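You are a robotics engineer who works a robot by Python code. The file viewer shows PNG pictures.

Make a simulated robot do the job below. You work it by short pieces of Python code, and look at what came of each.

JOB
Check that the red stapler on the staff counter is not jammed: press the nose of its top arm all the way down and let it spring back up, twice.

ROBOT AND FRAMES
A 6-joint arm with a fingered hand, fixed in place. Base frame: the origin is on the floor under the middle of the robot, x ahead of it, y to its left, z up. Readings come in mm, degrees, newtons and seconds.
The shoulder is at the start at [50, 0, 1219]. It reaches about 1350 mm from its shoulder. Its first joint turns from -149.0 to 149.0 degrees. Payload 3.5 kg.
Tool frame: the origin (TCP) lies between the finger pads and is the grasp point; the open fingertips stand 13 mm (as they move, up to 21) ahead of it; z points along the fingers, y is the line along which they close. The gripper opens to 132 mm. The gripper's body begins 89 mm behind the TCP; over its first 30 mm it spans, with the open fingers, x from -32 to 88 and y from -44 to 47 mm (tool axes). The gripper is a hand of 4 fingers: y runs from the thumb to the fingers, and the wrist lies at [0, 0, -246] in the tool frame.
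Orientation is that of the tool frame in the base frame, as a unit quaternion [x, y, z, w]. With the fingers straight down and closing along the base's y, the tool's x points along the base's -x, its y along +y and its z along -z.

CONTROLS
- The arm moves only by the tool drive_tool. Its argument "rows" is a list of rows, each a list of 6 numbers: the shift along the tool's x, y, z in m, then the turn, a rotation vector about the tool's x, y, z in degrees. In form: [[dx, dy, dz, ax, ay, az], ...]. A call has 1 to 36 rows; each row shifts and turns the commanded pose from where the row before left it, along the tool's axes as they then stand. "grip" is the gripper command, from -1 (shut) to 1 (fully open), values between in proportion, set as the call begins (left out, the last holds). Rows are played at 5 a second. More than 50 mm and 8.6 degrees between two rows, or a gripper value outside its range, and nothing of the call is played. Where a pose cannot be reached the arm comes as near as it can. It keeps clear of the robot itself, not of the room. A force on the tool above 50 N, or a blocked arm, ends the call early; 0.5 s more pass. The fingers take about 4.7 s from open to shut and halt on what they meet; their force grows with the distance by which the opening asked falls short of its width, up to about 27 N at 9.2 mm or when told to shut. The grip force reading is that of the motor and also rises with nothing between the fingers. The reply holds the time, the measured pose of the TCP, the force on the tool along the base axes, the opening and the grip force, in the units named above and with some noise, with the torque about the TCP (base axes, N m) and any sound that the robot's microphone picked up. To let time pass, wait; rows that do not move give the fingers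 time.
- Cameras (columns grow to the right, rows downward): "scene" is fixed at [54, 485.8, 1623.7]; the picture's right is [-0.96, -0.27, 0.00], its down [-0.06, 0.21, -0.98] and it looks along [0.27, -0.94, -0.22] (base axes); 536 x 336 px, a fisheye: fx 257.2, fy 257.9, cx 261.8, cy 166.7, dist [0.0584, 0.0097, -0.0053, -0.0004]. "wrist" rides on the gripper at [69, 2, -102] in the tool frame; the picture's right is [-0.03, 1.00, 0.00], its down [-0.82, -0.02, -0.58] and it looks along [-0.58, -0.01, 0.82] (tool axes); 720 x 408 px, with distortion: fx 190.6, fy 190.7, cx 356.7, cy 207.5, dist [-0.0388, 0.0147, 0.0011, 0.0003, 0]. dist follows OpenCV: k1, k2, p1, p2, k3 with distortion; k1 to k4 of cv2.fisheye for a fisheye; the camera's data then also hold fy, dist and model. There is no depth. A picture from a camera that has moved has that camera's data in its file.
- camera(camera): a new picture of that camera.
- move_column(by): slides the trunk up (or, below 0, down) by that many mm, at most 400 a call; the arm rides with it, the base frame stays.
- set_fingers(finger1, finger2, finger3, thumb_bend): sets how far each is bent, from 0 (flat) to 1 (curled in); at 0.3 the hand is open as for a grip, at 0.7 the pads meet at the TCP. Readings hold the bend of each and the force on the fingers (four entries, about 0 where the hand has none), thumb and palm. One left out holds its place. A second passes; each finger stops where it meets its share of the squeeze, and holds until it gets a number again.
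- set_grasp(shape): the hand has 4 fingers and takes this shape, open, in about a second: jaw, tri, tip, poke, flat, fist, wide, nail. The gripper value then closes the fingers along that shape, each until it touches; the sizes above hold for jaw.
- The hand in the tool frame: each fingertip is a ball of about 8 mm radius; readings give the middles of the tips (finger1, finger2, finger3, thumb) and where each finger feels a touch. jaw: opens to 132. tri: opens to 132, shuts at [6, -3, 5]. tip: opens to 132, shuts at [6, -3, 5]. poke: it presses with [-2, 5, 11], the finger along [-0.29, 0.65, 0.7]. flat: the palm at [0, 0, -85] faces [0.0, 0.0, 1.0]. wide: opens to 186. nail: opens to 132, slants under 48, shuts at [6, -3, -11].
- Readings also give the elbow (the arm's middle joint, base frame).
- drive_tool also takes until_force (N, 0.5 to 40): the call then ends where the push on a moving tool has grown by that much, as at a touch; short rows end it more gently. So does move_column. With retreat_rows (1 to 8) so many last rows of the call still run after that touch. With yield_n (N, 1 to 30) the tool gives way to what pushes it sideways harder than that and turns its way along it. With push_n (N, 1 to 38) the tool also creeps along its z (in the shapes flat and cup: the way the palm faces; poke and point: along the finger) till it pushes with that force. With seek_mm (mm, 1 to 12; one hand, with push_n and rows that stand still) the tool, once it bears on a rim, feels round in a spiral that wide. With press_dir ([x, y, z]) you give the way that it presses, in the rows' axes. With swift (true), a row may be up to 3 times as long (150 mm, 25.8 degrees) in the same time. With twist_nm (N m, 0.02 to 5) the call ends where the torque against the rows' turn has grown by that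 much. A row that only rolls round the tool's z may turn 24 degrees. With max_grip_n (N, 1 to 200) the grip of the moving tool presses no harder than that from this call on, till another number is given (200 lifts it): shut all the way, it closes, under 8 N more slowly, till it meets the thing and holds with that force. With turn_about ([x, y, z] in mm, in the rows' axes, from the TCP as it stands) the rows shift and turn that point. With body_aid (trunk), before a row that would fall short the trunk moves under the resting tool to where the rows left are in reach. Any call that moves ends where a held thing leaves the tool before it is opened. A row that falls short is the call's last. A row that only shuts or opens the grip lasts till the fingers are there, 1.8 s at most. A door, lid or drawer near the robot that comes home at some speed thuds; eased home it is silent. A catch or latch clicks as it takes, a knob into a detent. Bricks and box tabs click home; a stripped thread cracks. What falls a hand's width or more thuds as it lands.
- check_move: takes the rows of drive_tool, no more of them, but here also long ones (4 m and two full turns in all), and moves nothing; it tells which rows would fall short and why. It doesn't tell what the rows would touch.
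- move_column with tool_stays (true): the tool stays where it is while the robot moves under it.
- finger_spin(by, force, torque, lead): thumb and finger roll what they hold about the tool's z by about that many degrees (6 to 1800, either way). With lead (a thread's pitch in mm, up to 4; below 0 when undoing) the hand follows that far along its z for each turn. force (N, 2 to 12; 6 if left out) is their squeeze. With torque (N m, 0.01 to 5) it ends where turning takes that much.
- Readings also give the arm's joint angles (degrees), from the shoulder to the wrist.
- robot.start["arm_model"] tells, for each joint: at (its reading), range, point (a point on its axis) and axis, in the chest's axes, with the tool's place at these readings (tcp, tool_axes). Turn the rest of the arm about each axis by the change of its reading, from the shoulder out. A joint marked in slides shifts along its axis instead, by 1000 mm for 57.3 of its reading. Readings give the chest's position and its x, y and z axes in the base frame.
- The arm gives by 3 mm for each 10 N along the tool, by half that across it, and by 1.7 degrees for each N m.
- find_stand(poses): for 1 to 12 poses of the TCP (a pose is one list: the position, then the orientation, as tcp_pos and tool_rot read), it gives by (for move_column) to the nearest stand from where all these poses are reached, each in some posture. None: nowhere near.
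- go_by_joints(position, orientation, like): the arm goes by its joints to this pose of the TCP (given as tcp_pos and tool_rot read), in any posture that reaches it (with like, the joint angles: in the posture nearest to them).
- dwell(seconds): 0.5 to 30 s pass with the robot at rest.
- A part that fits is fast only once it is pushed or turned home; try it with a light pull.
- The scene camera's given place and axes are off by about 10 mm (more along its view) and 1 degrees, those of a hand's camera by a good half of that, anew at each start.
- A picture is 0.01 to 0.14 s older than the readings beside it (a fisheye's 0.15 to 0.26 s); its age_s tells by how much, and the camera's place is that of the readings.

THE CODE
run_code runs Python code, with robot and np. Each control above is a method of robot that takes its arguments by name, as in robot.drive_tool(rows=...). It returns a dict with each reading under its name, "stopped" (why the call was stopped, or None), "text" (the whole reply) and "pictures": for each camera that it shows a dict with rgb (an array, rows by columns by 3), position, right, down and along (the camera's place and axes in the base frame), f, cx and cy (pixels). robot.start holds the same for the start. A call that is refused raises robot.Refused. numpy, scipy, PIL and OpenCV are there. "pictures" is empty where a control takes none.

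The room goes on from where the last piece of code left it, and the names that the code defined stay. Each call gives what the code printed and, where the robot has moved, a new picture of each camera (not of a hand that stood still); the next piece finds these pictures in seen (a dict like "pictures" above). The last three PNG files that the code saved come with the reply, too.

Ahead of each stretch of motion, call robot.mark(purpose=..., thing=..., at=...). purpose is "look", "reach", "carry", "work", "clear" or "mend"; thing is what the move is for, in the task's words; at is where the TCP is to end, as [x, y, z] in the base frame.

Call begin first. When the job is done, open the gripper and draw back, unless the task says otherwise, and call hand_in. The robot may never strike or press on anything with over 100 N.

Request:
begin()

```text
The code runs in /workdir/runs/start0.
t: 0.0
tcp_pos: [549.5, -263.4, 973.1]
tool_rot: [0.0, 1.0, 0.0, 0.0]
contact_force: [0.5, 0.9, -0.6]
moment: [0.0, 0.02, -0.05]
opening: 132.0
grasp_force: 0.0
shape: jaw
bend: [0.3, 0.3, 0.3, 0.3]
finger forces: [0.0, 0.0, 0.1, 0.1, 0.1, 0.0]
fingertips: [[17.9, 72.8, 5.2], [-18.6, 73.8, 4.8], [-17.7, -73.8, 4.5], [17.9, -73.6, 4.6]]
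joint angles: [27.7, 0.0, 2.6, 2.3, 0.0, -90.0, -117.7]
elbow: [462.4, -217.2, 1221.2]
trunk travel left (down, up): [-884.0, 86.0]
chest position: [0.1, -0.8, 1219.4]
chest axes: [[1.0, 0.0, 0.0], [0.0, 1.0, 0.0], [0.0, 0.0, 1.0]]
at 0 s; pictures: scene, wrist
```

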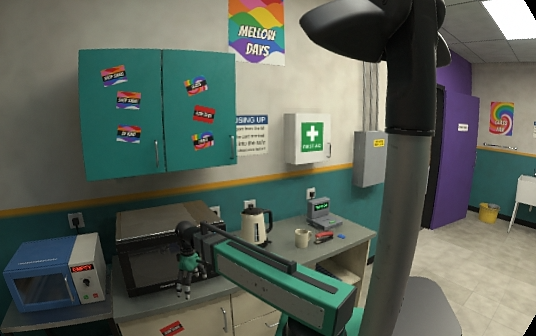

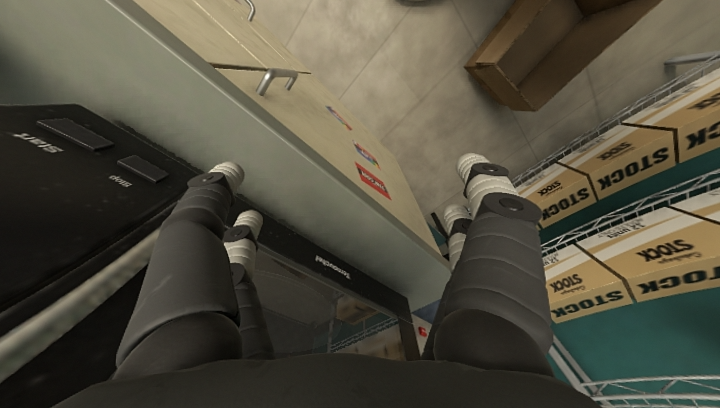

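```python
from PIL import Image
import cv2
print({k:v for k,v in robot.start.items() if k not in('pictures','text')})
P=robot.start['pictures']
for k,p in P.items():
    print(k,{a:b for a,b in p.items() if a!='rgb'})
im=Image.fromarray(P['scene']['rgb'])
im.resize((1608,1008),Image.LANCZOS).save('s.png')
im.crop((230,180,390,290)).resize((1440,990),Image.BICUBIC).save('s2.png')
```

```text
{'stopped': None, 't': 0.0, 'tcp_pos': [549.5, -263.4, 973.1], 'tool_rot': [0.0, 1.0, 0.0, 0.0], 'contact_force': [0.5, 0.9, -0.6], 'moment': [0.0, 0.02, -0.05], 'opening': 132.0, 'grasp_force': 0.0, 'shape': 'jaw', 'bend': [0.3, 0.3, 0.3, 0.3], 'finger forces': [0.0, 0.0, 0.1, 0.1, 0.1, 0.0], 'fingertips': [[17.9, 72.8, 5.2], [-18.6, 73.8, 4.8], [-17.7, -73.8, 4.5], [17.9, -73.6, 4.6]], 'joint angles': [27.7, 0.0, 2.6, 2.3, 0.0, -90.0, -117.7], 'elbow': [462.4, -217.2, 1221.2], 'trunk travel left (down, up)': [-884.0, 86.0], 'chest position': [0.1, -0.8, 1219.4], 'chest axes': [[1.0, 0.0, 0.0], [0.0, 1.0, 0.0], [0.0, 0.0, 1.0]], 'arm_model': {'at': [27.73, 0.01, 2.58, 2.31, 0.0, -90.0, -117.74], 'range': [[-147.0, 147.0], [0.0, 0.0], [0.0, 18.0], [0.0, 18.0], [-164.0, 164.0], [-115.0, 115.0], [-172.0, 172.0]], 'point': [[50.0, 0.0, -110.0], [50.0, 0.0, 0.0], [408.5, -188.5, 0.0], [461.8, -216.5, 0.0], [461.8, -216.5, 0.0], [550.4, -263.1, 0.0], [550.4, -263.1, -65.0]], 'axis': [[0.0, 0.0, -1.0], [0.0, 0.0, 0.0], [0.8851, -0.4654, 0.0], [0.8851, -0.4654, 0.0], [0.8851, -0.4654, 0.0], [-0.4654, -0.8851, 0.0001], [0.0, -0.0001, -1.0]], 'slides': [False, False, True, True, False, False, False], 'tcp': [550.4, -263.1, -246.3], 'tool_axes': [[-1.0, 0.0, 0.0], [-0.0001, 1.0, -0.0001], [0.0, -0.0001, -1.0]]}}
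scene {'position': array([  54. ,  485.8, 1623.7]), 'right': array([-0.9624, -0.2717,  0.    ]), 'down': array([-0.0592,  0.2097, -0.976 ]), 'along': array([ 0.2652, -0.9392, -0.2179]), 'f': 257.2, 'cx': 261.8, 'cy': 166.7, 'fy': 257.9, 'dist': array([ 0.0584,  0.0097, -0.0053, -0.0004]), 'model': 'fisheye', 'age_s': 0.196}
wrist {'position': array([ 481.1, -262. , 1074. ]), 'right': array([0.0282, 0.9996, 0.0011]), 'down': array([ 0.8155, -0.0236,  0.5783]), 'along': array([ 0.5781, -0.0154, -0.8159]), 'f': 190.6, 'cx': 356.7, 'cy': 207.5, 'fy': 190.7, 'dist': array([-0.0388,  0.0147,  0.0011,  0.0003,  0.    ]), 'model': 'radial', 'age_s': 0.11}
at 0 s; pictures: s.png, s2.png
```

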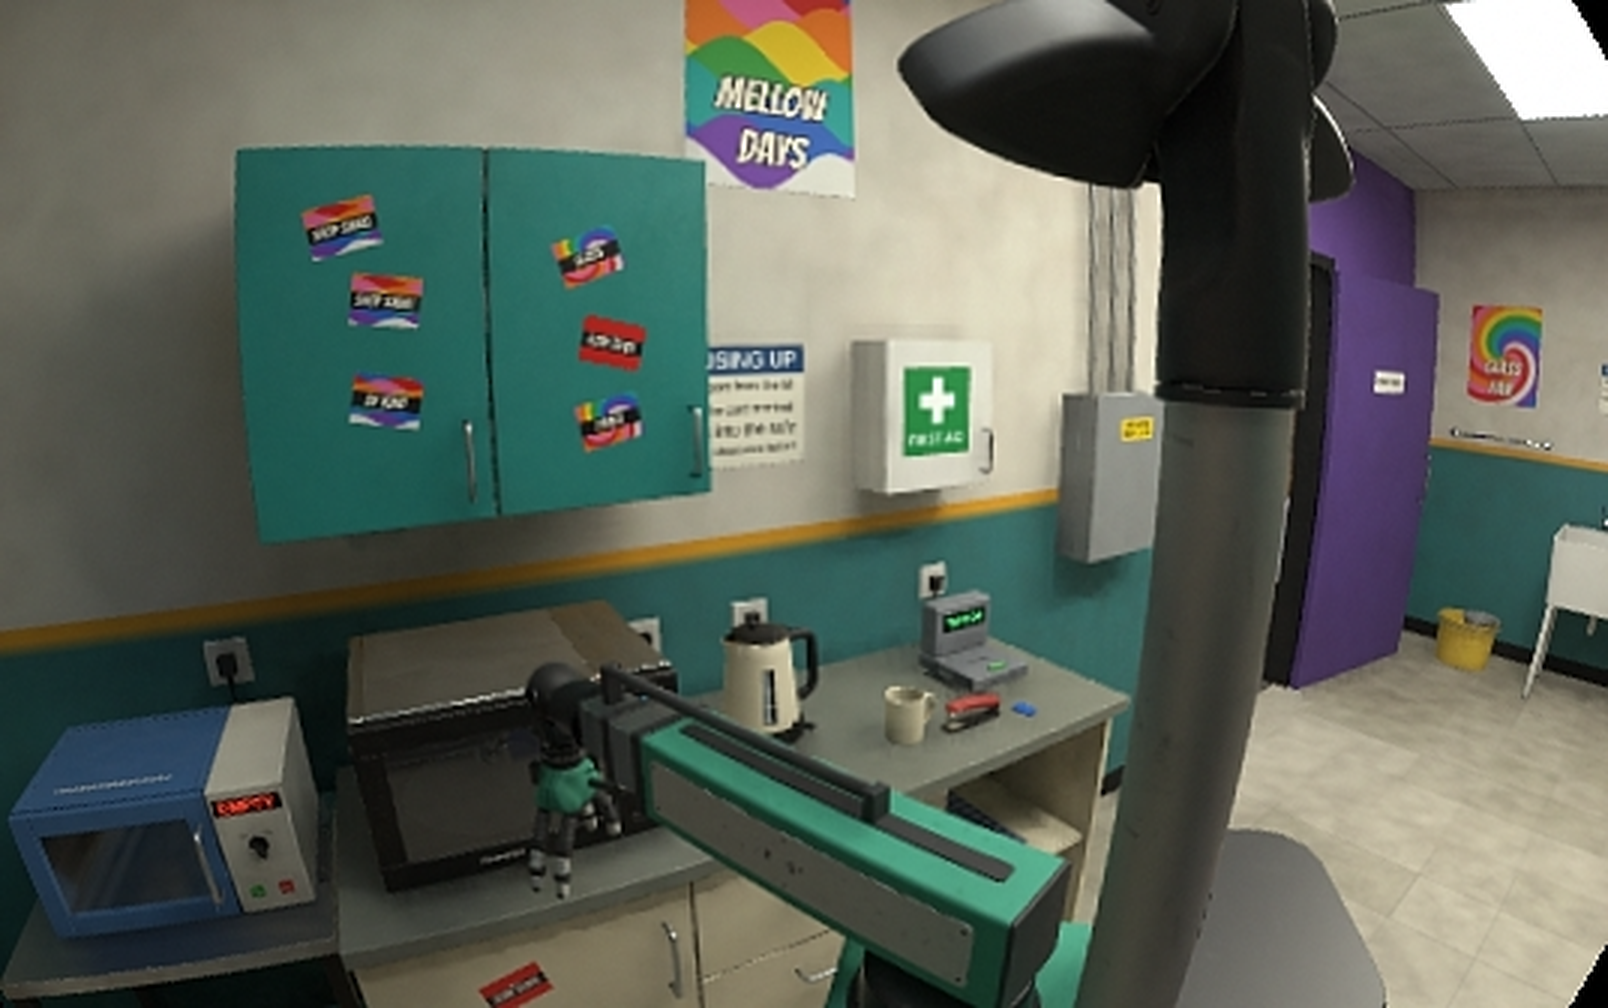

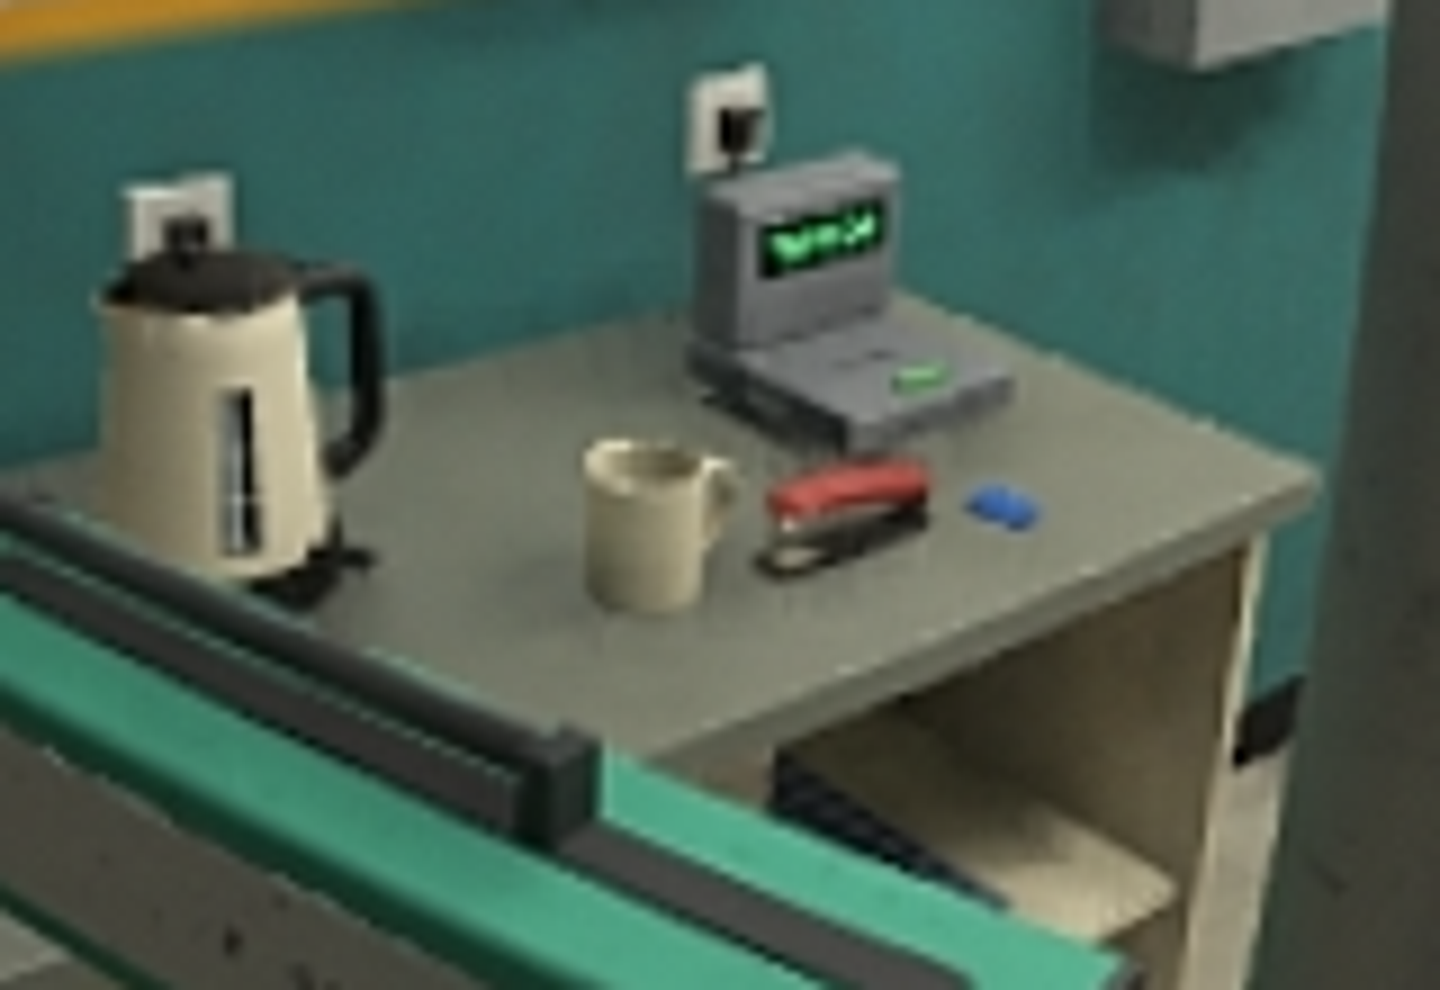

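```python
from scipy.spatial.transform import Rotation as Rot
def Kof(p): return np.array([[p['f'],0,p['cx']],[0,p.get('fy',p['f']),p['cy']],[0,0,1.]])
def Rof(p): return np.array([p['right'],p['down'],p['along']]).T
def ray(p,u,v):
    pt=np.array([[[u,v]]],float)
    if p['model']=='fisheye': x=cv2.fisheye.undistortPoints(pt,Kof(p),np.array(p['dist']))[0,0]
    else: x=cv2.undistortPointsIter(pt,Kof(p),np.array(p['dist']),None,None,(3,100,1e-9))[0,0]
    d=Rof(p)@np.array([x[0],x[1],1]); return np.array(p['position']),d/np.linalg.norm(d)
def onz(p,u,v,z):
    o,d=ray(p,u,v); return o+d*(z-o[2])/d[2]
def proj(p,X):
    X=np.atleast_2d(np.array(X,float)); c=(X-p['position'])@Rof(p)
    if p['model']=='fisheye': return cv2.fisheye.projectPoints(c[None],np.zeros(3),np.zeros(3),Kof(p),np.array(p['dist']))[0][0]
    return cv2.projectPoints(c,np.zeros(3),np.zeros(3),Kof(p),np.array(p['dist']))[0][:,0]
def tri(rs):
    A=np.zeros((3,3));b=np.zeros(3)
    for o,d in rs:
        M=np.eye(3)-np.outer(d,d);A+=M;b+=M@o
    X=np.linalg.solve(A,b)
    return X,[np.linalg.norm(np.cross(X-o,d)) for o,d in rs]
np.set_printoptions(precision=1,suppress=True)
S=P['scene'];W=P['wrist']
print('sticker',tri([ray(S,172,328.5),ray(W,373,181)]))
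print('handle top',tri([ray(S,223.5,309),ray(W,270,72)]))
print('tcp proj',proj(S,[549.5,-263.4,973.1]), proj(S,[[549.5+a,-263.4+b,968] for a in(-18,18) for b in (-74,74)])*3)
for z in (850,900,950):
    print(z)
    for n,(u,v) in dict(edge1=(114,318),edge2=(230,288.5),edge3=(305,262.5),corner=(376,232),stL=(315,243),stR=(332.5,238),mug=(301.5,245.5),kettle=(254,244),blue=(341,236.5),clock=(324,230.5),ovenFL=(130,297),back=(329,212)).items():
        print('  ',n,onz(S,u,v,z))
    print('  wrist edge',onz(W,130,20,z),onz(W,290,145,z),onz(W,440,265,z))
Image.fromarray(W['rgb']).resize((1440,816),Image.LANCZOS).save('w.png')
```

```text
sticker (array([ 704.3, -226.9,  640.6]), [np.float64(2.39866599797676), np.float64(2.398665997976583)])
handle top (array([ 481.7, -388.4,  712.9]), [np.float64(12.20133582671962), np.float64(12.201335826719834)])
tcp proj [[194.8 277. ]] [[620.6 807.7]
 [569.5 868.7]
 [598.6 802.7]
 [545.7 862.1]]
850
   edge1 [811.4 -14.1 850. ]
   edge2 [ 448.5 -381.5  850. ]
   edge3 [ 148.2 -686.   850. ]
   corner [ -283.8 -1131.3   850. ]
   stL [ 114.7 -909.6  850. ]
   stR [  10.7 -996.   850. ]
   mug [ 190.8 -861.9  850. ]
   kettle [ 467.7 -808.3  850. ]
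   blue [  -43.4 -1026.7   850. ]
   clock [   69.5 -1092.    850. ]
   ovenFL [ 839.9 -151.1  850. ]
   back [   46.2 -1426.8   850. ]
  wrist edge [ 438.  -453.9  850. ] [ 547.4 -342.2  850. ] [ 774.7 -115.6  850. ]
900
   edge1 [762.4  18.2 900. ]
   edge2 [ 423.  -325.5  900. ]
   edge3 [ 142.1 -610.2  900. ]
   corner [ -262.  -1026.8   900. ]
   stL [ 110.7 -819.5  900. ]
   stR [  13.5 -900.2  900. ]
   mug [ 182.  -774.8  900. ]
   kettle [ 441.  -724.7  900. ]
   blue [ -37.1 -929.   900. ]
   clock [  68.5 -990.   900. ]
   ovenFL [ 789.1 -109.9  900. ]
   back [   46.7 -1303.2   900. ]
  wrist edge [ 447.6 -411.1  900. ] [ 532.6 -324.3  900. ] [ 709.2 -148.2  900. ]
950
   edge1 [713.5  50.5 950. ]
   edge2 [ 397.5 -269.4  950. ]
   edge3 [ 136.  -534.5  950. ]
   corner [-240.1 -922.3  950. ]
   stL [ 106.8 -729.3  950. ]
   stR [  16.3 -804.5  950. ]
   mug [ 173.1 -687.7  950. ]
   kettle [ 414.2 -641.   950. ]
   blue [ -30.8 -831.2  950. ]
   clock [  67.5 -888.1  950. ]
   ovenFL [738.3 -68.8 950. ]
   back [   47.2 -1179.6   950. ]
  wrist edge [ 457.2 -368.2  950. ] [ 517.8 -306.4  950. ] [ 643.6 -180.9  950. ]
at 0 s; pictures: w.png
```

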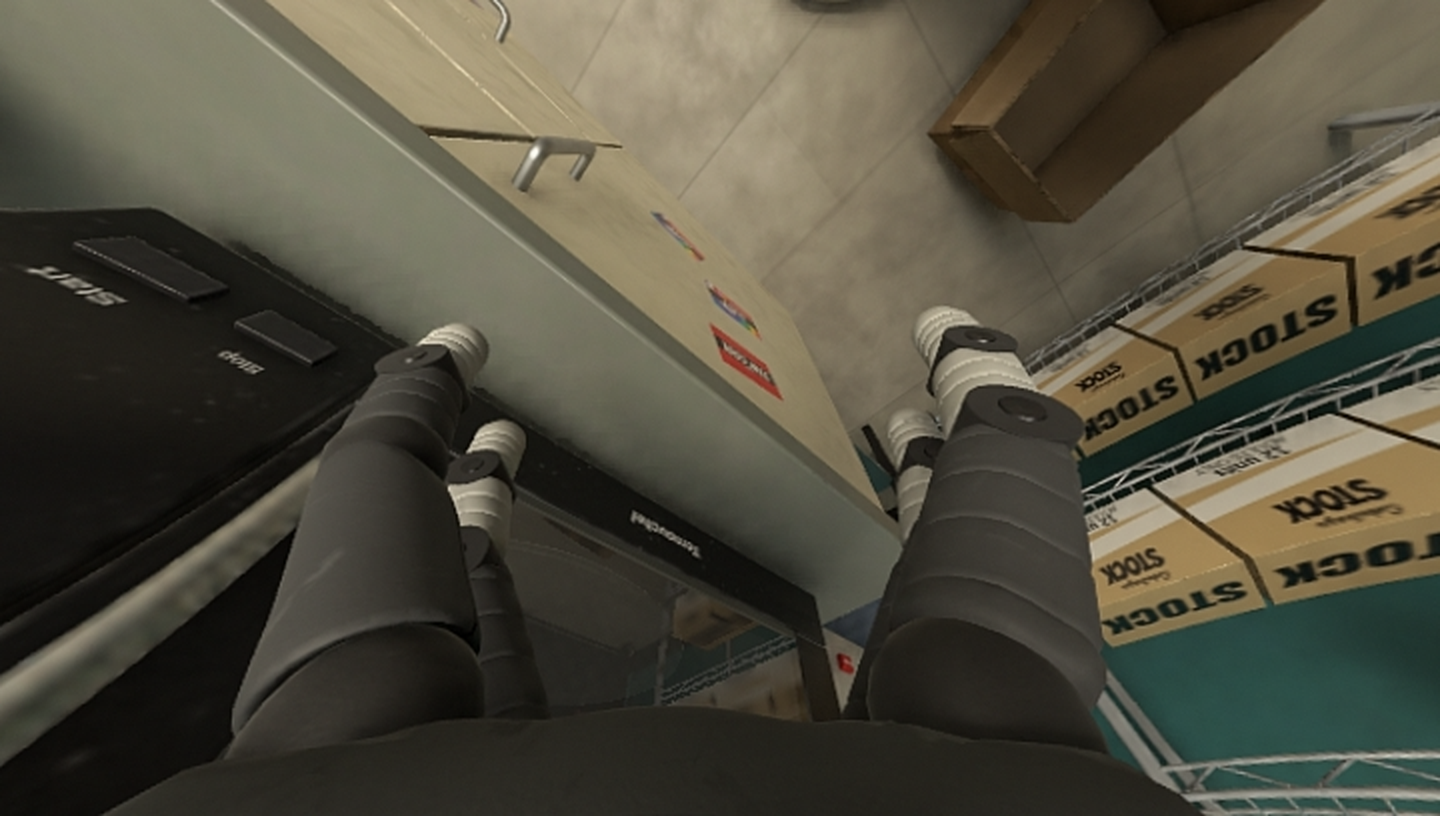

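```python
im.crop((165,250,225,310)).resize((900,900),Image.BICUBIC).save('s3.png')
tips=np.array([[549.5+a,-263.4+b,968] for a in(-18,18) for b in (-74,74)])
obs=(np.array([[615,828],[562,889],[590,825],[537,884]])+.5)/3-.5
a=np.array([ray(S,*o)[1] for o in obs]); b=tips-S['position']; b/=np.linalg.norm(b,axis=1)[:,None]
am=a.mean(0);bm=b.mean(0); rv=np.cross(am,bm)/np.linalg.norm(am)/np.linalg.norm(bm); print(np.degrees(rv))
Rc=Rot.from_rotvec(rv)
def fixS(p):
    q=dict(p)
    for k in('right','down','along'): q[k]=Rc.apply(p[k])
    return q
S2=fixS(S)
print('sticker',tri([ray(S2,172,328.5),ray(W,373,181)]))
print('handle top',tri([ray(S2,223.5,309),ray(W,270,72)]))
for z in (820,850,880):
    print(z)
    for n,(u,v) in dict(edge1=(114,318),edge2=(230,288.5),edge3=(305,262.5),corner=(376,232),stL=(315,243),stR=(332.5,238),mug=(301.5,245.5),kettle=(254,244),blue=(341,236.5),clock=(324,230.5),ovenFL=(130,297),back=(329,212)).items():
        X=onz(S2,u,v,z);print('  ',n,X,round(X[0]-X[1]))
    print('  wrist edge',[round(X[0]-X[1]) for X in (onz(W,130,20,z),onz(W,290,145,z),onz(W,440,265,z))],'oven',onz(W,78,104,z),onz(W,407,297,z))
def yawR(yaw):
    c,s=np.cos(np.radians(yaw)),np.sin(np.radians(yaw))
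    return Rot.from_matrix(np.array([[c,s,0],[s,-c,0],[0,0,-1]]).T)
def mkrows(p0,R0,poses):
    rows=[];p=np.array(p0,float);R=R0
    for q,Rq in poses:
        rows.append(list(R.inv().apply(np.array(q)-p)/1000)+list((R.inv()*Rq).as_rotvec(degrees=True)));p=np.array(q,float);R=Rq
    return [[float(x) for x in r] for r in rows]
p0=np.array(robot.start['tcp_pos']);R0=Rot.from_quat(robot.start['tool_rot'])
for z in (1040,1000,973,900):
    print(z,robot.check_move(rows=mkrows(p0,R0,[([80,-830,z],yawR(110))]))['text'])
print(robot.find_stand(poses=[[100,-950,z]+list(yawR(110).as_quat()) for z in (880,930,960)])['text'])
```

```text
[-1.4 -0.3 -0.6]
sticker (array([ 677.5, -231.1,  695.6]), [np.float64(0.7371313410037786), np.float64(0.7371313410038067)])
handle top (array([ 473.5, -379.9,  760.2]), [np.float64(0.4494236530701597), np.float64(0.449423653070001)])
820
   edge1 [857.1 -73.5 820. ] 931
   edge2 [ 471.  -467.5  820. ] 938
   edge3 [ 146.3 -799.2  820. ] 946
   corner [ -329.3 -1293.5   820. ] 964
   stL [  107.8 -1050.7   820. ] 1158
   stR [   -6.4 -1146.4   820. ] 1140
   mug [ 191.  -998.5  820. ] 1189
   kettle [ 492.4 -944.4  820. ] 1437
   blue [  -65.7 -1180.1   820. ] 1114
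   clock [   56.5 -1257.8   820. ] 1314
   ovenFL [ 889.5 -222.5  820. ] 1112
   back [   26.6 -1646.    820. ] 1673
  wrist edge [912, 909, 910] oven [ 500.8 -592.3  820. ] [ 936.5 -149.7  820. ]
850
   edge1 [827.1 -52.6 850. ] 880
   edge2 [ 455.4 -431.9  850. ] 887
   edge3 [ 142.8 -751.3  850. ] 894
   corner [ -315. -1227.   850.] 912
   stL [ 105.8 -993.3  850. ] 1099
   stR [   -4.1 -1085.4   850. ] 1081
   mug [ 185.9 -943.1  850. ] 1129
   kettle [ 476.1 -891.1  850. ] 1367
   blue [  -61.2 -1117.9   850. ] 1057
   clock [   56.5 -1192.8   850. ] 1249
   ovenFL [ 858.3 -196.1  850. ] 1054
   back [   27.6 -1566.4   850. ] 1594
  wrist edge [892, 890, 890] oven [ 498.5 -553.3  850. ] [ 882.7 -163.   850. ]
880
   edge1 [797.1 -31.7 880. ] 829
   edge2 [ 439.8 -396.4  880. ] 836
   edge3 [ 139.4 -703.3  880. ] 843
   corner [ -300.7 -1160.6   880. ] 860
   stL [ 103.8 -936.   880. ] 1040
   stR [   -1.9 -1024.5   880. ] 1023
   mug [ 180.7 -887.6  880. ] 1068
   kettle [ 459.7 -837.7  880. ] 1297
   blue [  -56.8 -1055.7   880. ] 999
   clock [   56.4 -1127.7   880. ] 1184
   ovenFL [ 827.1 -169.6  880. ] 997
   back [   28.6 -1486.8   880. ] 1515
  wrist edge [872, 870, 871] oven [ 496.2 -514.3  880. ] [ 828.9 -176.3  880. ]
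1040 would fall short: row 1 (row 1: the arm can't take that pose from this posture; short by 725.0 mm and 68.0 degrees; no clear posture reaches the last pose from here; with body_aid the robot looks for a place from which the rows are in reach)
fingertips at the last pose, as now bent (base frame): [[144.0, -787.0, 1035.0], [157.0, -821.0, 1035.0], [18.0, -872.0, 1035.0], [5.0, -838.0, 1035.0]]
1000 would fall short: row 1 (row 1: the arm can't take that pose from this posture; short by 687.0 mm and 66.0 degrees; no clear posture reaches the last pose from here; with body_aid the robot looks for a place from which the rows are in reach)
fingertips at the last pose, as now bent (base frame): [[144.0, -787.0, 995.0], [157.0, -821.0, 995.0], [17.0, -872.0, 995.0], [5.0, -838.0, 995.0]]
973 every row is in reach
fingertips at the last pose, as now bent (base frame): [[144.0, -787.0, 968.0], [157.0, -821.0, 968.0], [17.0, -872.0, 968.0], [5.0, -838.0, 968.0]]
900 would fall short: row 1 (row 1: the arm can't take that pose from this posture; short by 715.0 mm and 67.0 degrees; no clear posture reaches the last pose from here; with body_aid the robot looks for a place from which the rows are in reach)
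fingertips at the last pose, as now bent (base frame): [[144.0, -787.0, 895.0], [157.0, -821.0, 895.0], [17.0, -872.0, 895.0], [5.0, -838.0, 895.0]]
by: None
at 0 s; pictures: scene, wrist, s3.png
```

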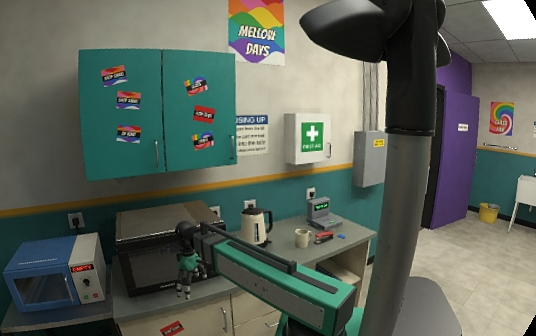

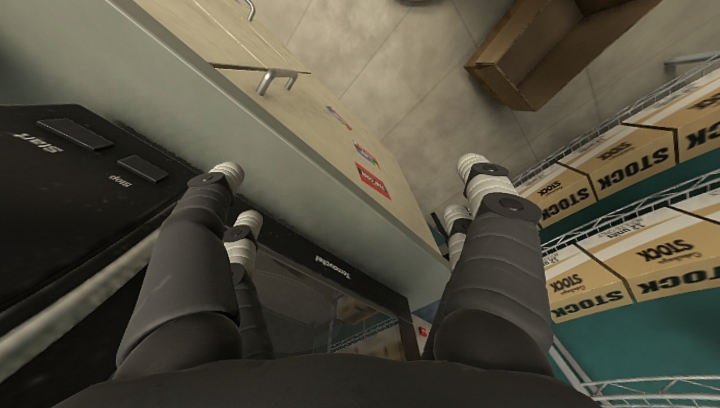

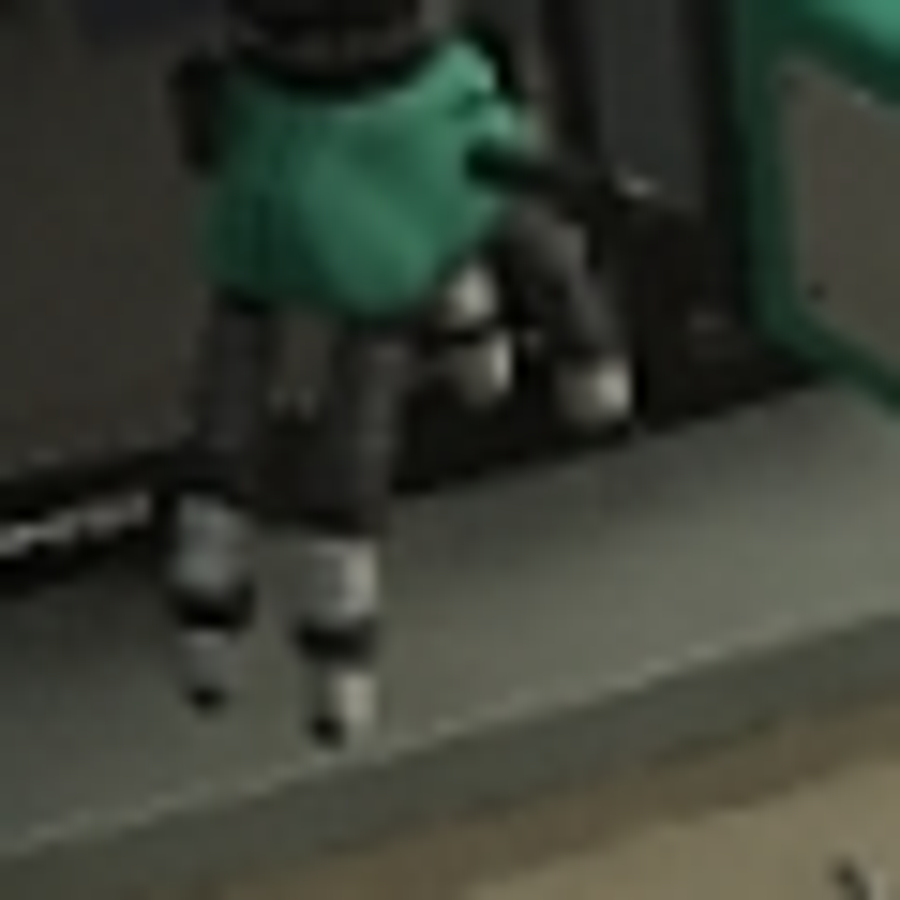

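```python
for dz in (-10,-20,-30,-40,-50,20,40):
    print(dz,robot.check_move(rows=[[0,0,-dz/1000,0,0,0]])['text'].split('\n')[0][:150])
def prof(n):
    t=(np.arange(n)+.5)/n; v=np.minimum(1,np.minimum(t,1-t)/0.25); v=np.sin(v*np.pi/2); return np.cumsum(v)/v.sum()
goal=np.array([35,-885,p0[2]])
poses=[(p0+(goal-p0)*s,yawR(180-70*s)) for s in prof(24)]
rows=mkrows(p0,R0,poses)
print(max(np.linalg.norm(r[:3]) for r in rows))
c=robot.check_move(rows=rows)['text'];print(c)
if c.startswith('every'):
    robot.mark(purpose='reach',thing='red stapler',at=[float(x) for x in goal])
    r=robot.drive_tool(rows=rows);print(r['text'])
```

```text
-10 would fall short: row 1 (row 1: the arm can't take that pose from this posture; short by 10.0 mm and 0.0 degrees; no clear posture reaches the last po
-20 would fall short: row 1 (row 1: the arm can't take that pose from this posture; short by 20.0 mm and 0.0 degrees; no clear posture reaches the last po
-30 would fall short: row 1 (row 1: the arm can't take that pose from this posture; short by 30.0 mm and 0.0 degrees; no clear posture reaches the last po
-40 would fall short: row 1 (row 1: the arm can't take that pose from this posture; short by 39.0 mm and 0.0 degrees; no clear posture reaches the last po
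-50 would fall short: row 1 (row 1: the arm can't take that pose from this posture; short by 49.0 mm and 0.0 degrees; the last pose is in reach with the t
20 would fall short: row 1 (row 1: the arm can't take that pose from this posture; short by 20.0 mm and 0.0 degrees; no clear posture reaches the last po
40 would fall short: row 1 (row 1: the arm can't take that pose from this posture; short by 41.0 mm and 0.0 degrees; no clear posture reaches the last po
0.041040307625170726
would fall short: row 16 (row 16: the arm can't take that pose from this posture; short by 11.0 mm and 1.0 degrees; another posture of the arm reaches the last pose; with body_aid the robot looks for a place from which the rows are in reach)
fingertips at the last pose, as now bent (base frame): [[99.0, -843.0, 968.0], [112.0, -876.0, 968.0], [-27.0, -927.0, 968.0], [-40.0, -893.0, 968.0]]
at 0 s; pictures: scene, wrist
```

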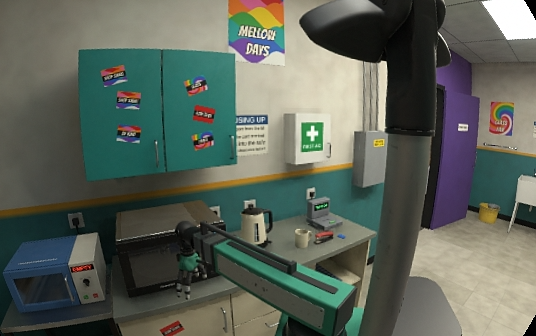

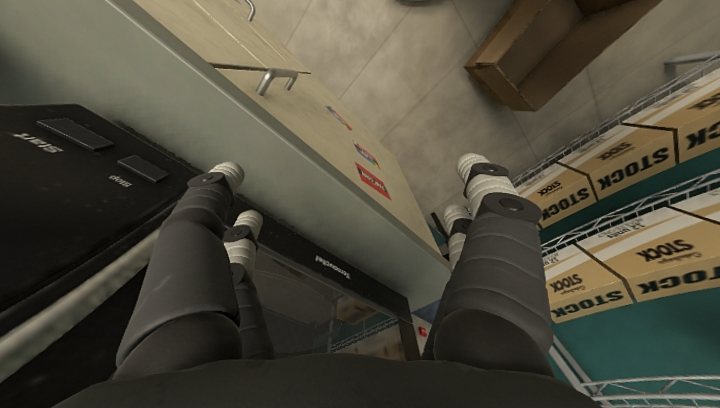

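```python
print(poses[14][0],poses[15][0],poses[16][0])
def path(pa,ya,pb,yb,n): return [(pa+(pb-pa)*s,yawR(ya+(yb-ya)*s)) for s in prof(n)]
for n in (24,28,32,36):
  for yb in (110,100,125):
    print(n,yb,robot.check_move(rows=mkrows(p0,R0,path(p0,180,goal,yb,n)))['text'].split('\n')[0][:170])
print(robot.check_move(rows=mkrows(p0,R0,[(goal,yawR(110))]))['text'])
```

```text
[ 213.7 -669.   973.1] [ 187.6 -700.7  973.1] [ 161.4 -732.3  973.1]
24 110 would fall short: row 16 (row 16: the arm can't take that pose from this posture; short by 11.0 mm and 1.0 degrees; another posture of the arm reaches the last pose; with
24 100 would fall short: row 16 (row 16: the arm can't take that pose from this posture; short by 11.0 mm and 1.0 degrees; another posture of the arm reaches the last pose; with
24 125 would fall short: row 16 (row 16: the arm can't take that pose from this posture; short by 11.0 mm and 1.0 degrees; another posture of the arm reaches the last pose; with
28 110 every row is in reach
28 100 every row is in reach
28 125 every row is in reach
32 110 every row is in reach
32 100 every row is in reach
32 125 every row is in reach
36 110 every row is in reach
36 100 every row is in reach
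36 125 every row is in reach
would fall short: row 1 (row 1: the arm can't take that pose from this posture; short by 72.0 mm and 6.0 degrees; another posture of the arm reaches the last pose; with body_aid the robot looks for a place from which the rows are in reach)
fingertips at the last pose, as now bent (base frame): [[99.0, -842.0, 968.0], [112.0, -876.0, 968.0], [-27.0, -927.0, 968.0], [-40.0, -893.0, 968.0]]
at 0 s; pictures: scene, wrist
```

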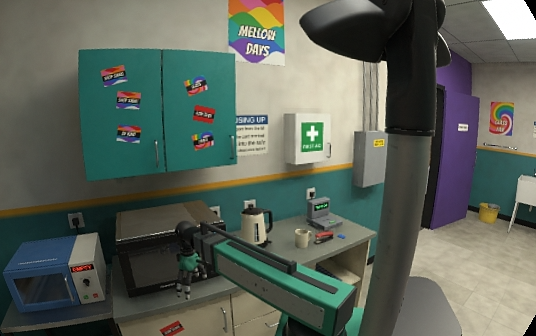

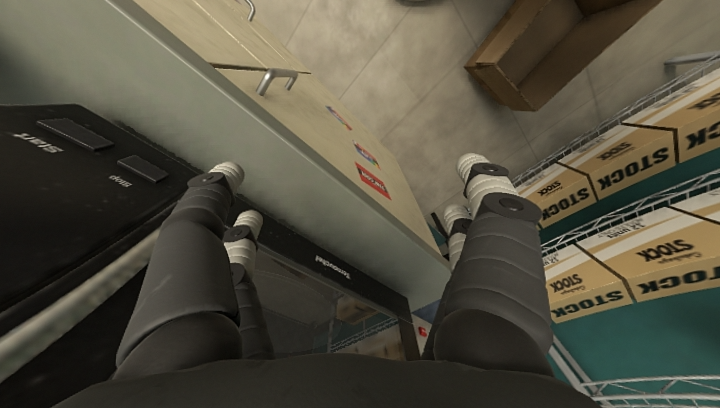

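```python
rows=mkrows(p0,R0,path(p0,180,goal,110,28))
robot.mark(purpose='reach',thing='red stapler',at=[float(x) for x in goal])
r=robot.drive_tool(rows=rows);print(r['text'])
W1=robot.camera(camera='wrist')['pictures']['wrist'];S1=robot.camera(camera='scene')['pictures']['scene']
Image.fromarray(W1['rgb']).resize((1440,816),Image.LANCZOS).save('w.png')
Image.fromarray(S1['rgb']).crop((230,170,390,280)).resize((1440,990),Image.BICUBIC).save('s2.png')
```

```text
t: 6.0
tcp_pos: [36.1, -886.3, 973.2]
tool_rot: [0.573, 0.82, 0.001, -0.002]
contact_force: [-0.4, -0.6, 1.1]
moment: [-0.02, 0.01, -0.01]
opening: 132.0
grasp_force: 0.2
shape: jaw
bend: [0.3, 0.3, 0.3, 0.3]
finger forces: [0.1, 0.1, 0.0, 0.0, 0.1, 0.0]
fingertips: [[17.9, 72.8, 5.2], [-18.6, 73.8, 4.8], [-17.7, -73.8, 4.5], [17.9, -73.6, 4.6]]
joint angles: [90.8, 0.0, 11.8, 11.5, -0.1, -90.2, -110.9]
elbow: [39.4, -788.2, 1219.0]
joints allow a turn about the tool's z of: [280.0, -60.0]
trunk travel left (down, up): [-884.0, 86.0]
chest position: [-0.0, -0.8, 1219.4]
chest axes: [[1.0, 0.0, 0.0001], [0.0, 1.0, 0.0], [-0.0001, 0.0, 1.0]]
at 6 s; pictures: scene, wrist, w.png, s2.png
```

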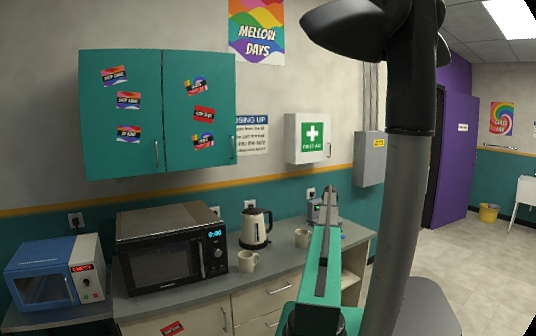

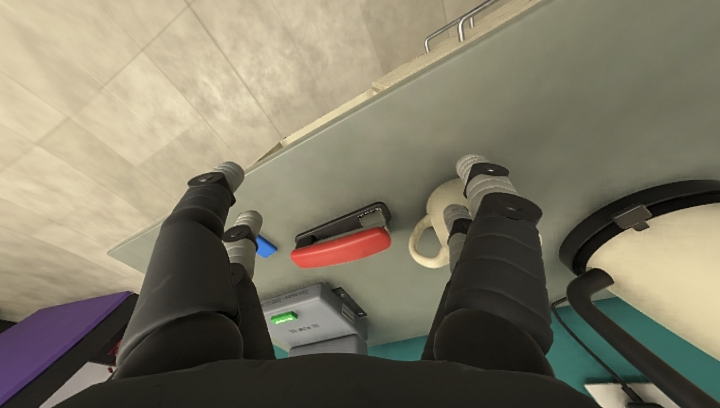

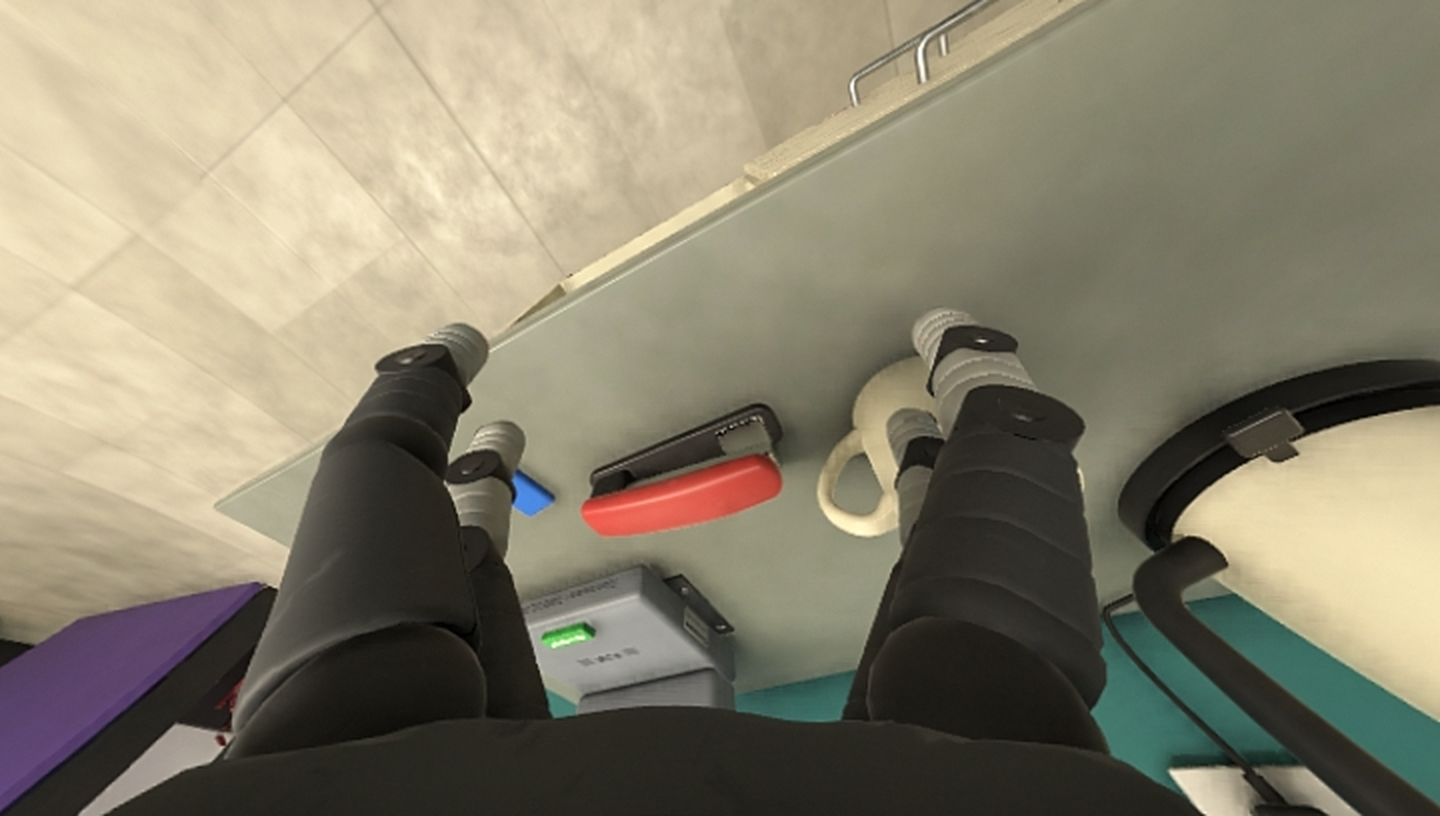

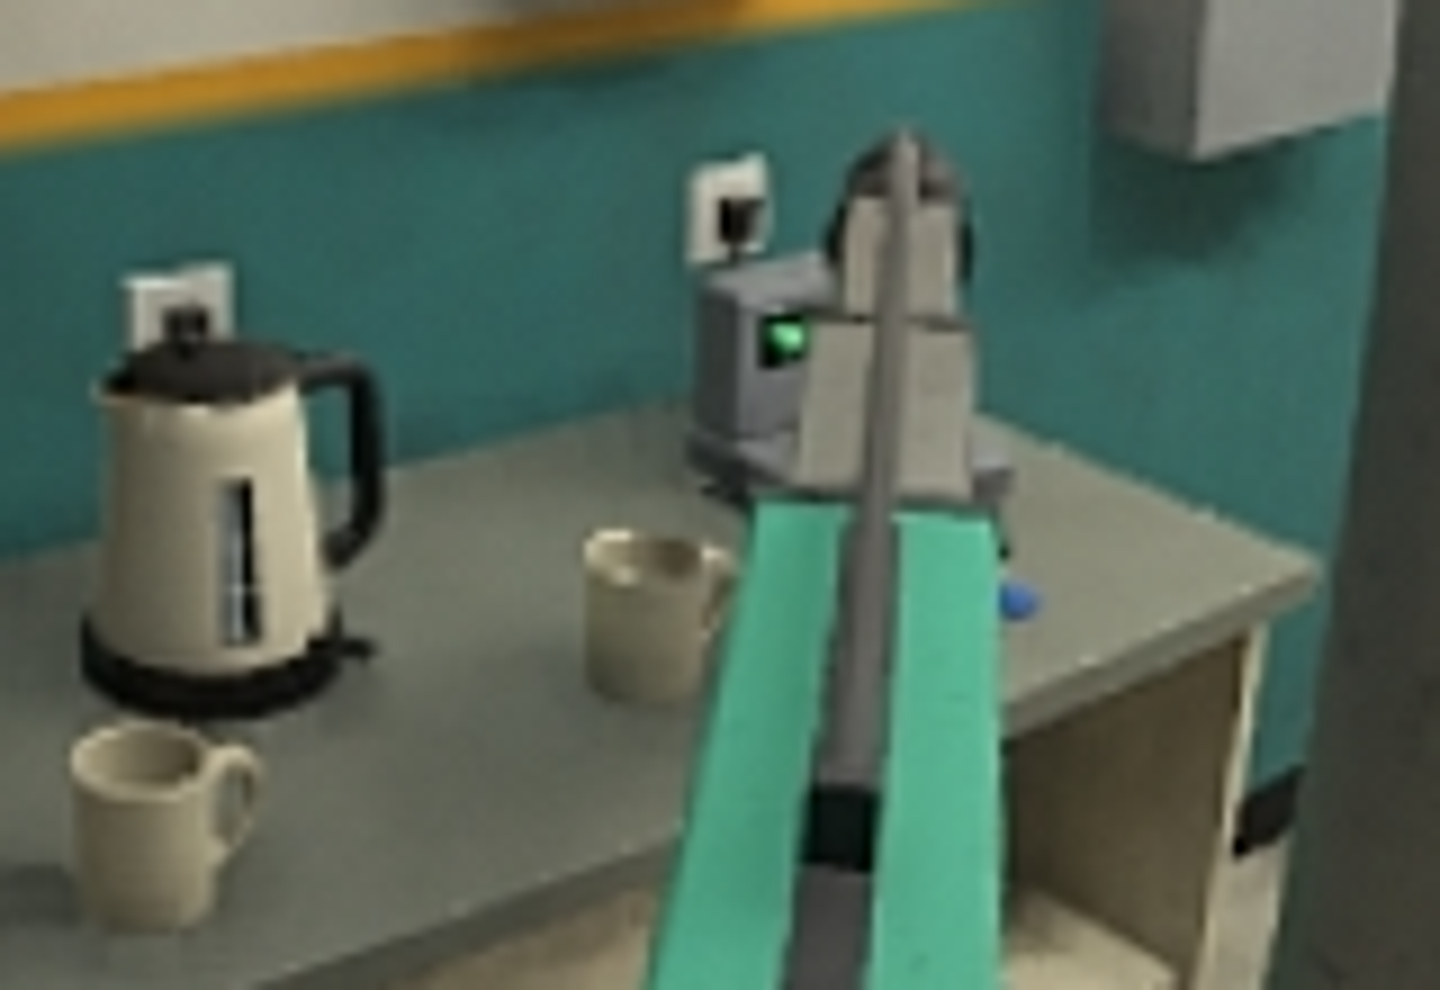

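```python
def avg(cam,n=6):
    ps=[robot.camera(camera=cam)['pictures'][cam] for _ in range(n)]
    q=dict(ps[-1]);q['rgb']=np.mean([p['rgb'].astype(float) for p in ps],0).astype(np.uint8);return q
from PIL import ImageDraw
def zoom(p,box,k,name,pts=None,gamma=1):
    a=(255*(p['rgb']/255.)**gamma).astype(np.uint8)
    im=Image.fromarray(a).crop(box).resize(((box[2]-box[0])*k,(box[3]-box[1])*k),Image.BICUBIC);d=ImageDraw.Draw(im)
    for u in range(box[0],box[2]):
        if u%10==0: x=(u-box[0]+.5)*k; d.line([x,0,x,10],fill='yellow'); d.text((x+2,10),str(u),fill='yellow')
    for v in range(box[1],box[3]):
        if v%10==0: y=(v-box[1]+.5)*k; d.line([0,y,10,y],fill='yellow'); d.text((12,y-5),str(v),fill='yellow')
    if pts is not None:
        for u,v in pts:
            x=(u-box[0]+.5)*k;y=(v-box[1]+.5)*k;d.ellipse([x-3,y-3,x+3,y+3],fill='cyan')
    im.save(name)
zoom(W1,(280,180,460,290),8,'z.png',gamma=.75)
print({a:b for a,b in W1.items() if a!='rgb'})
for z in (840,850,860):
    print(z,'edge',[ (X,round(X[0]-X[1])) for X in (onz(W1,107,253,z),onz(W1,300,146,z),onz(W1,500,28,z))])
    for n,(u,v) in dict(baseN_near=(384,201),baseH_near=(294,236),baseN_far=(392,218)).items(): print('  ',n,onz(W1,u,v,z))
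p1=np.array(r['tcp_pos']);R1=Rot.from_quat(r['tool_rot'])
print(proj(W1,p1+R1.apply(r['fingertips'])))
zoom(W1,(180,140,540,280),4,'z2.png',pts=proj(W1,p1+R1.apply(r['fingertips'])))
```

```text
{'position': array([  14.7, -819.7, 1074. ]), 'right': array([0.9, 0.3, 0. ]), 'down': array([ 0.3, -0.8,  0.6]), 'along': array([ 0.2, -0.5, -0.8]), 'f': 190.6, 'cx': 356.7, 'cy': 207.5, 'fy': 190.7, 'dist': array([-0.,  0.,  0.,  0.,  0.]), 'model': 'radial', 'age_s': 0.103}
840 edge [(array([ -336.9, -1218.6,   840. ]), 882), (array([ -28.5, -909.8,  840. ]), 881), (array([ 127.3, -742.3,  840. ]), 870)]
   baseN_near [ 101.4 -951.3  840. ]
   baseH_near [  -14.1 -1064.3   840. ]
   baseN_far [ 125.8 -976.4  840. ]
850 edge [(array([ -321.9, -1201.6,   850. ]), 880), (array([ -26.7, -906. ,  850. ]), 879), (array([ 122.5, -745.6,  850. ]), 868)]
   baseN_near [  97.7 -945.7  850. ]
   baseH_near [  -12.9 -1053.8   850. ]
   baseN_far [ 121.1 -969.7  850. ]
860 edge [(array([ -306.8, -1184.5,   860. ]), 878), (array([ -24.8, -902.1,  860. ]), 877), (array([ 117.7, -748.9,  860. ]), 867)]
   baseN_near [  94. -940.  860.]
   baseH_near [  -11.6 -1043.4   860. ]
   baseN_far [ 116.3 -963.   860. ]
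[[472.7 175.5]
 [458.1 221.8]
 [254.8 225.2]
 [236.3 181.5]]
at 6 s; pictures: z.png, z2.png
```

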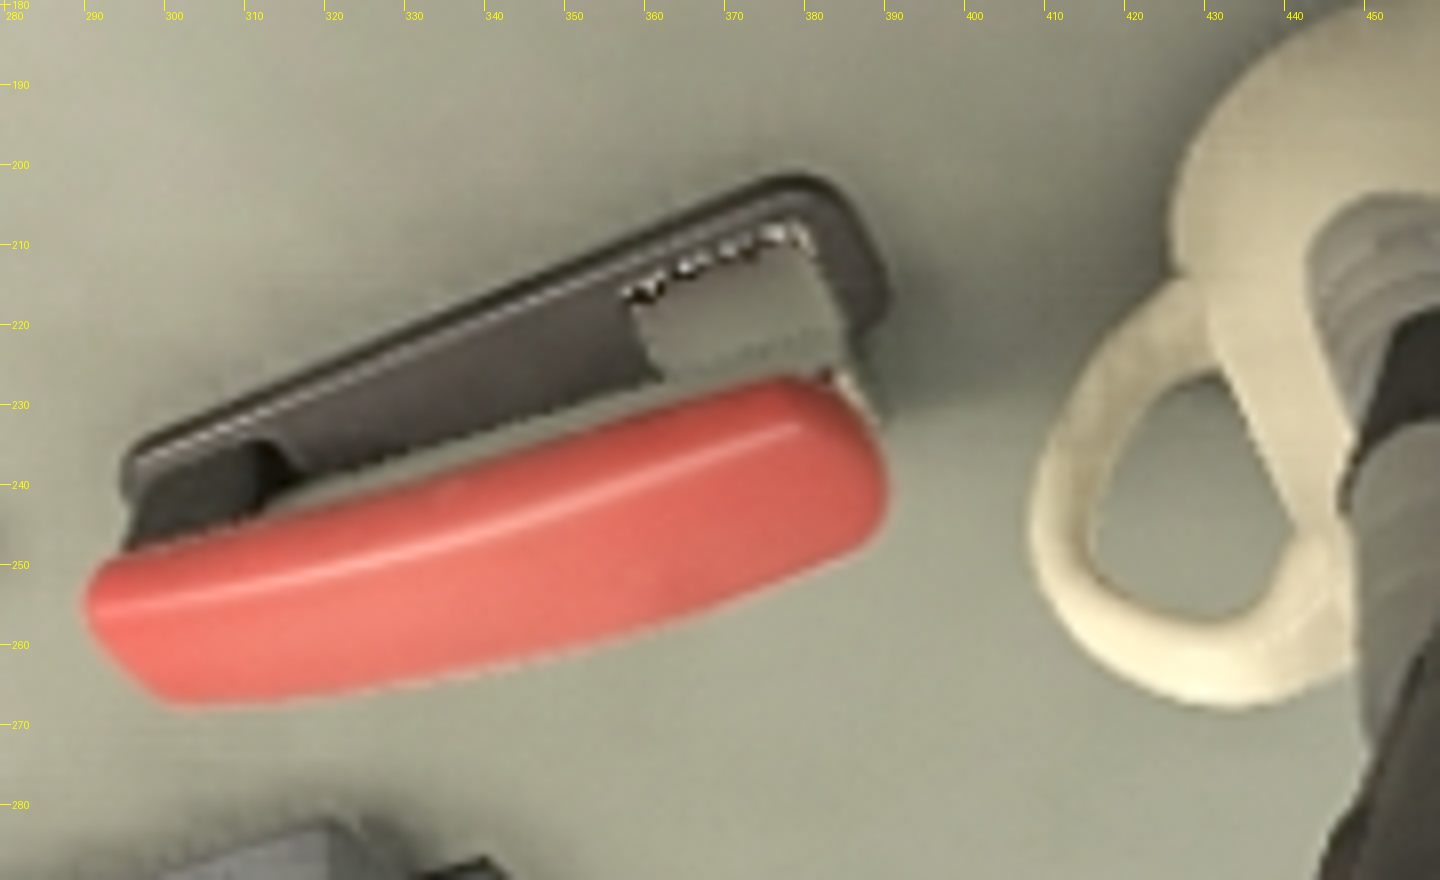

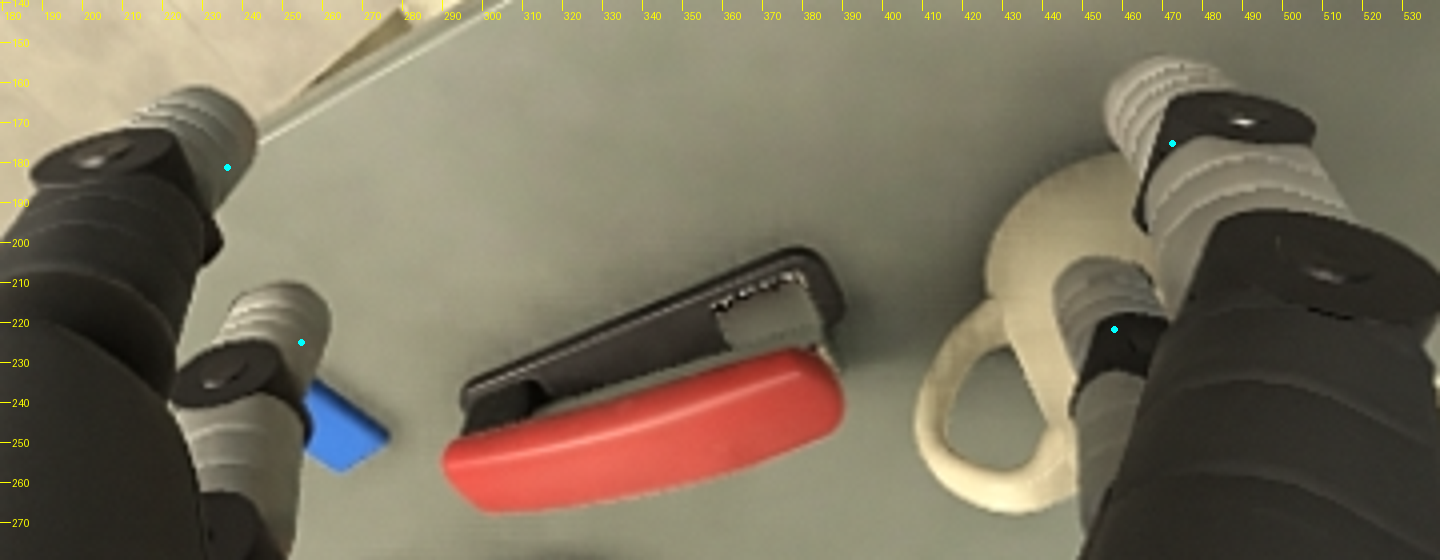

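```python
robot.mark(purpose='reach',thing='nose of the red stapler',at=[98,-972,973])
r=robot.set_grasp(shape='poke');print(r['text'])
W2=avg('wrist')
p1=np.array(r['tcp_pos']);R1=Rot.from_quat(r['tool_rot'])
zoom(W2,(120,120,600,408),3,'z2.png',pts=proj(W2,p1+R1.apply(r['fingertips'])),gamma=.75)
```

```text
t: 7.6
tcp_pos: [36.2, -886.2, 973.3]
tool_rot: [0.572, 0.82, 0.0, -0.002]
contact_force: [-0.8, -0.2, 0.1]
moment: [0.0, -0.01, -0.01]
opening: 0.0
grasp_force: 0.0
shape: poke
bend: [0.79, 0.81, 0.81, 0.33]
finger forces: [0.1, 0.1, 0.1, 0.1, 0.0, 0.1]
fingertips: [[17.2, 11.4, -28.3], [-17.6, 10.7, -31.9], [-17.8, -8.8, -29.1], [1.1, 0.0, 4.0]]
joint angles: [90.8, 0.0, 11.8, 11.5, -0.1, -90.2, -111.0]
elbow: [40.4, -784.1, 1218.1]
trunk travel left (down, up): [-884.0, 86.0]
chest position: [0.1, -0.8, 1219.4]
chest axes: [[1.0, 0.0, 0.0], [0.0, 1.0, 0.0], [0.0, 0.0, 1.0]]
at 8 s; pictures: scene, wrist, z2.png
```

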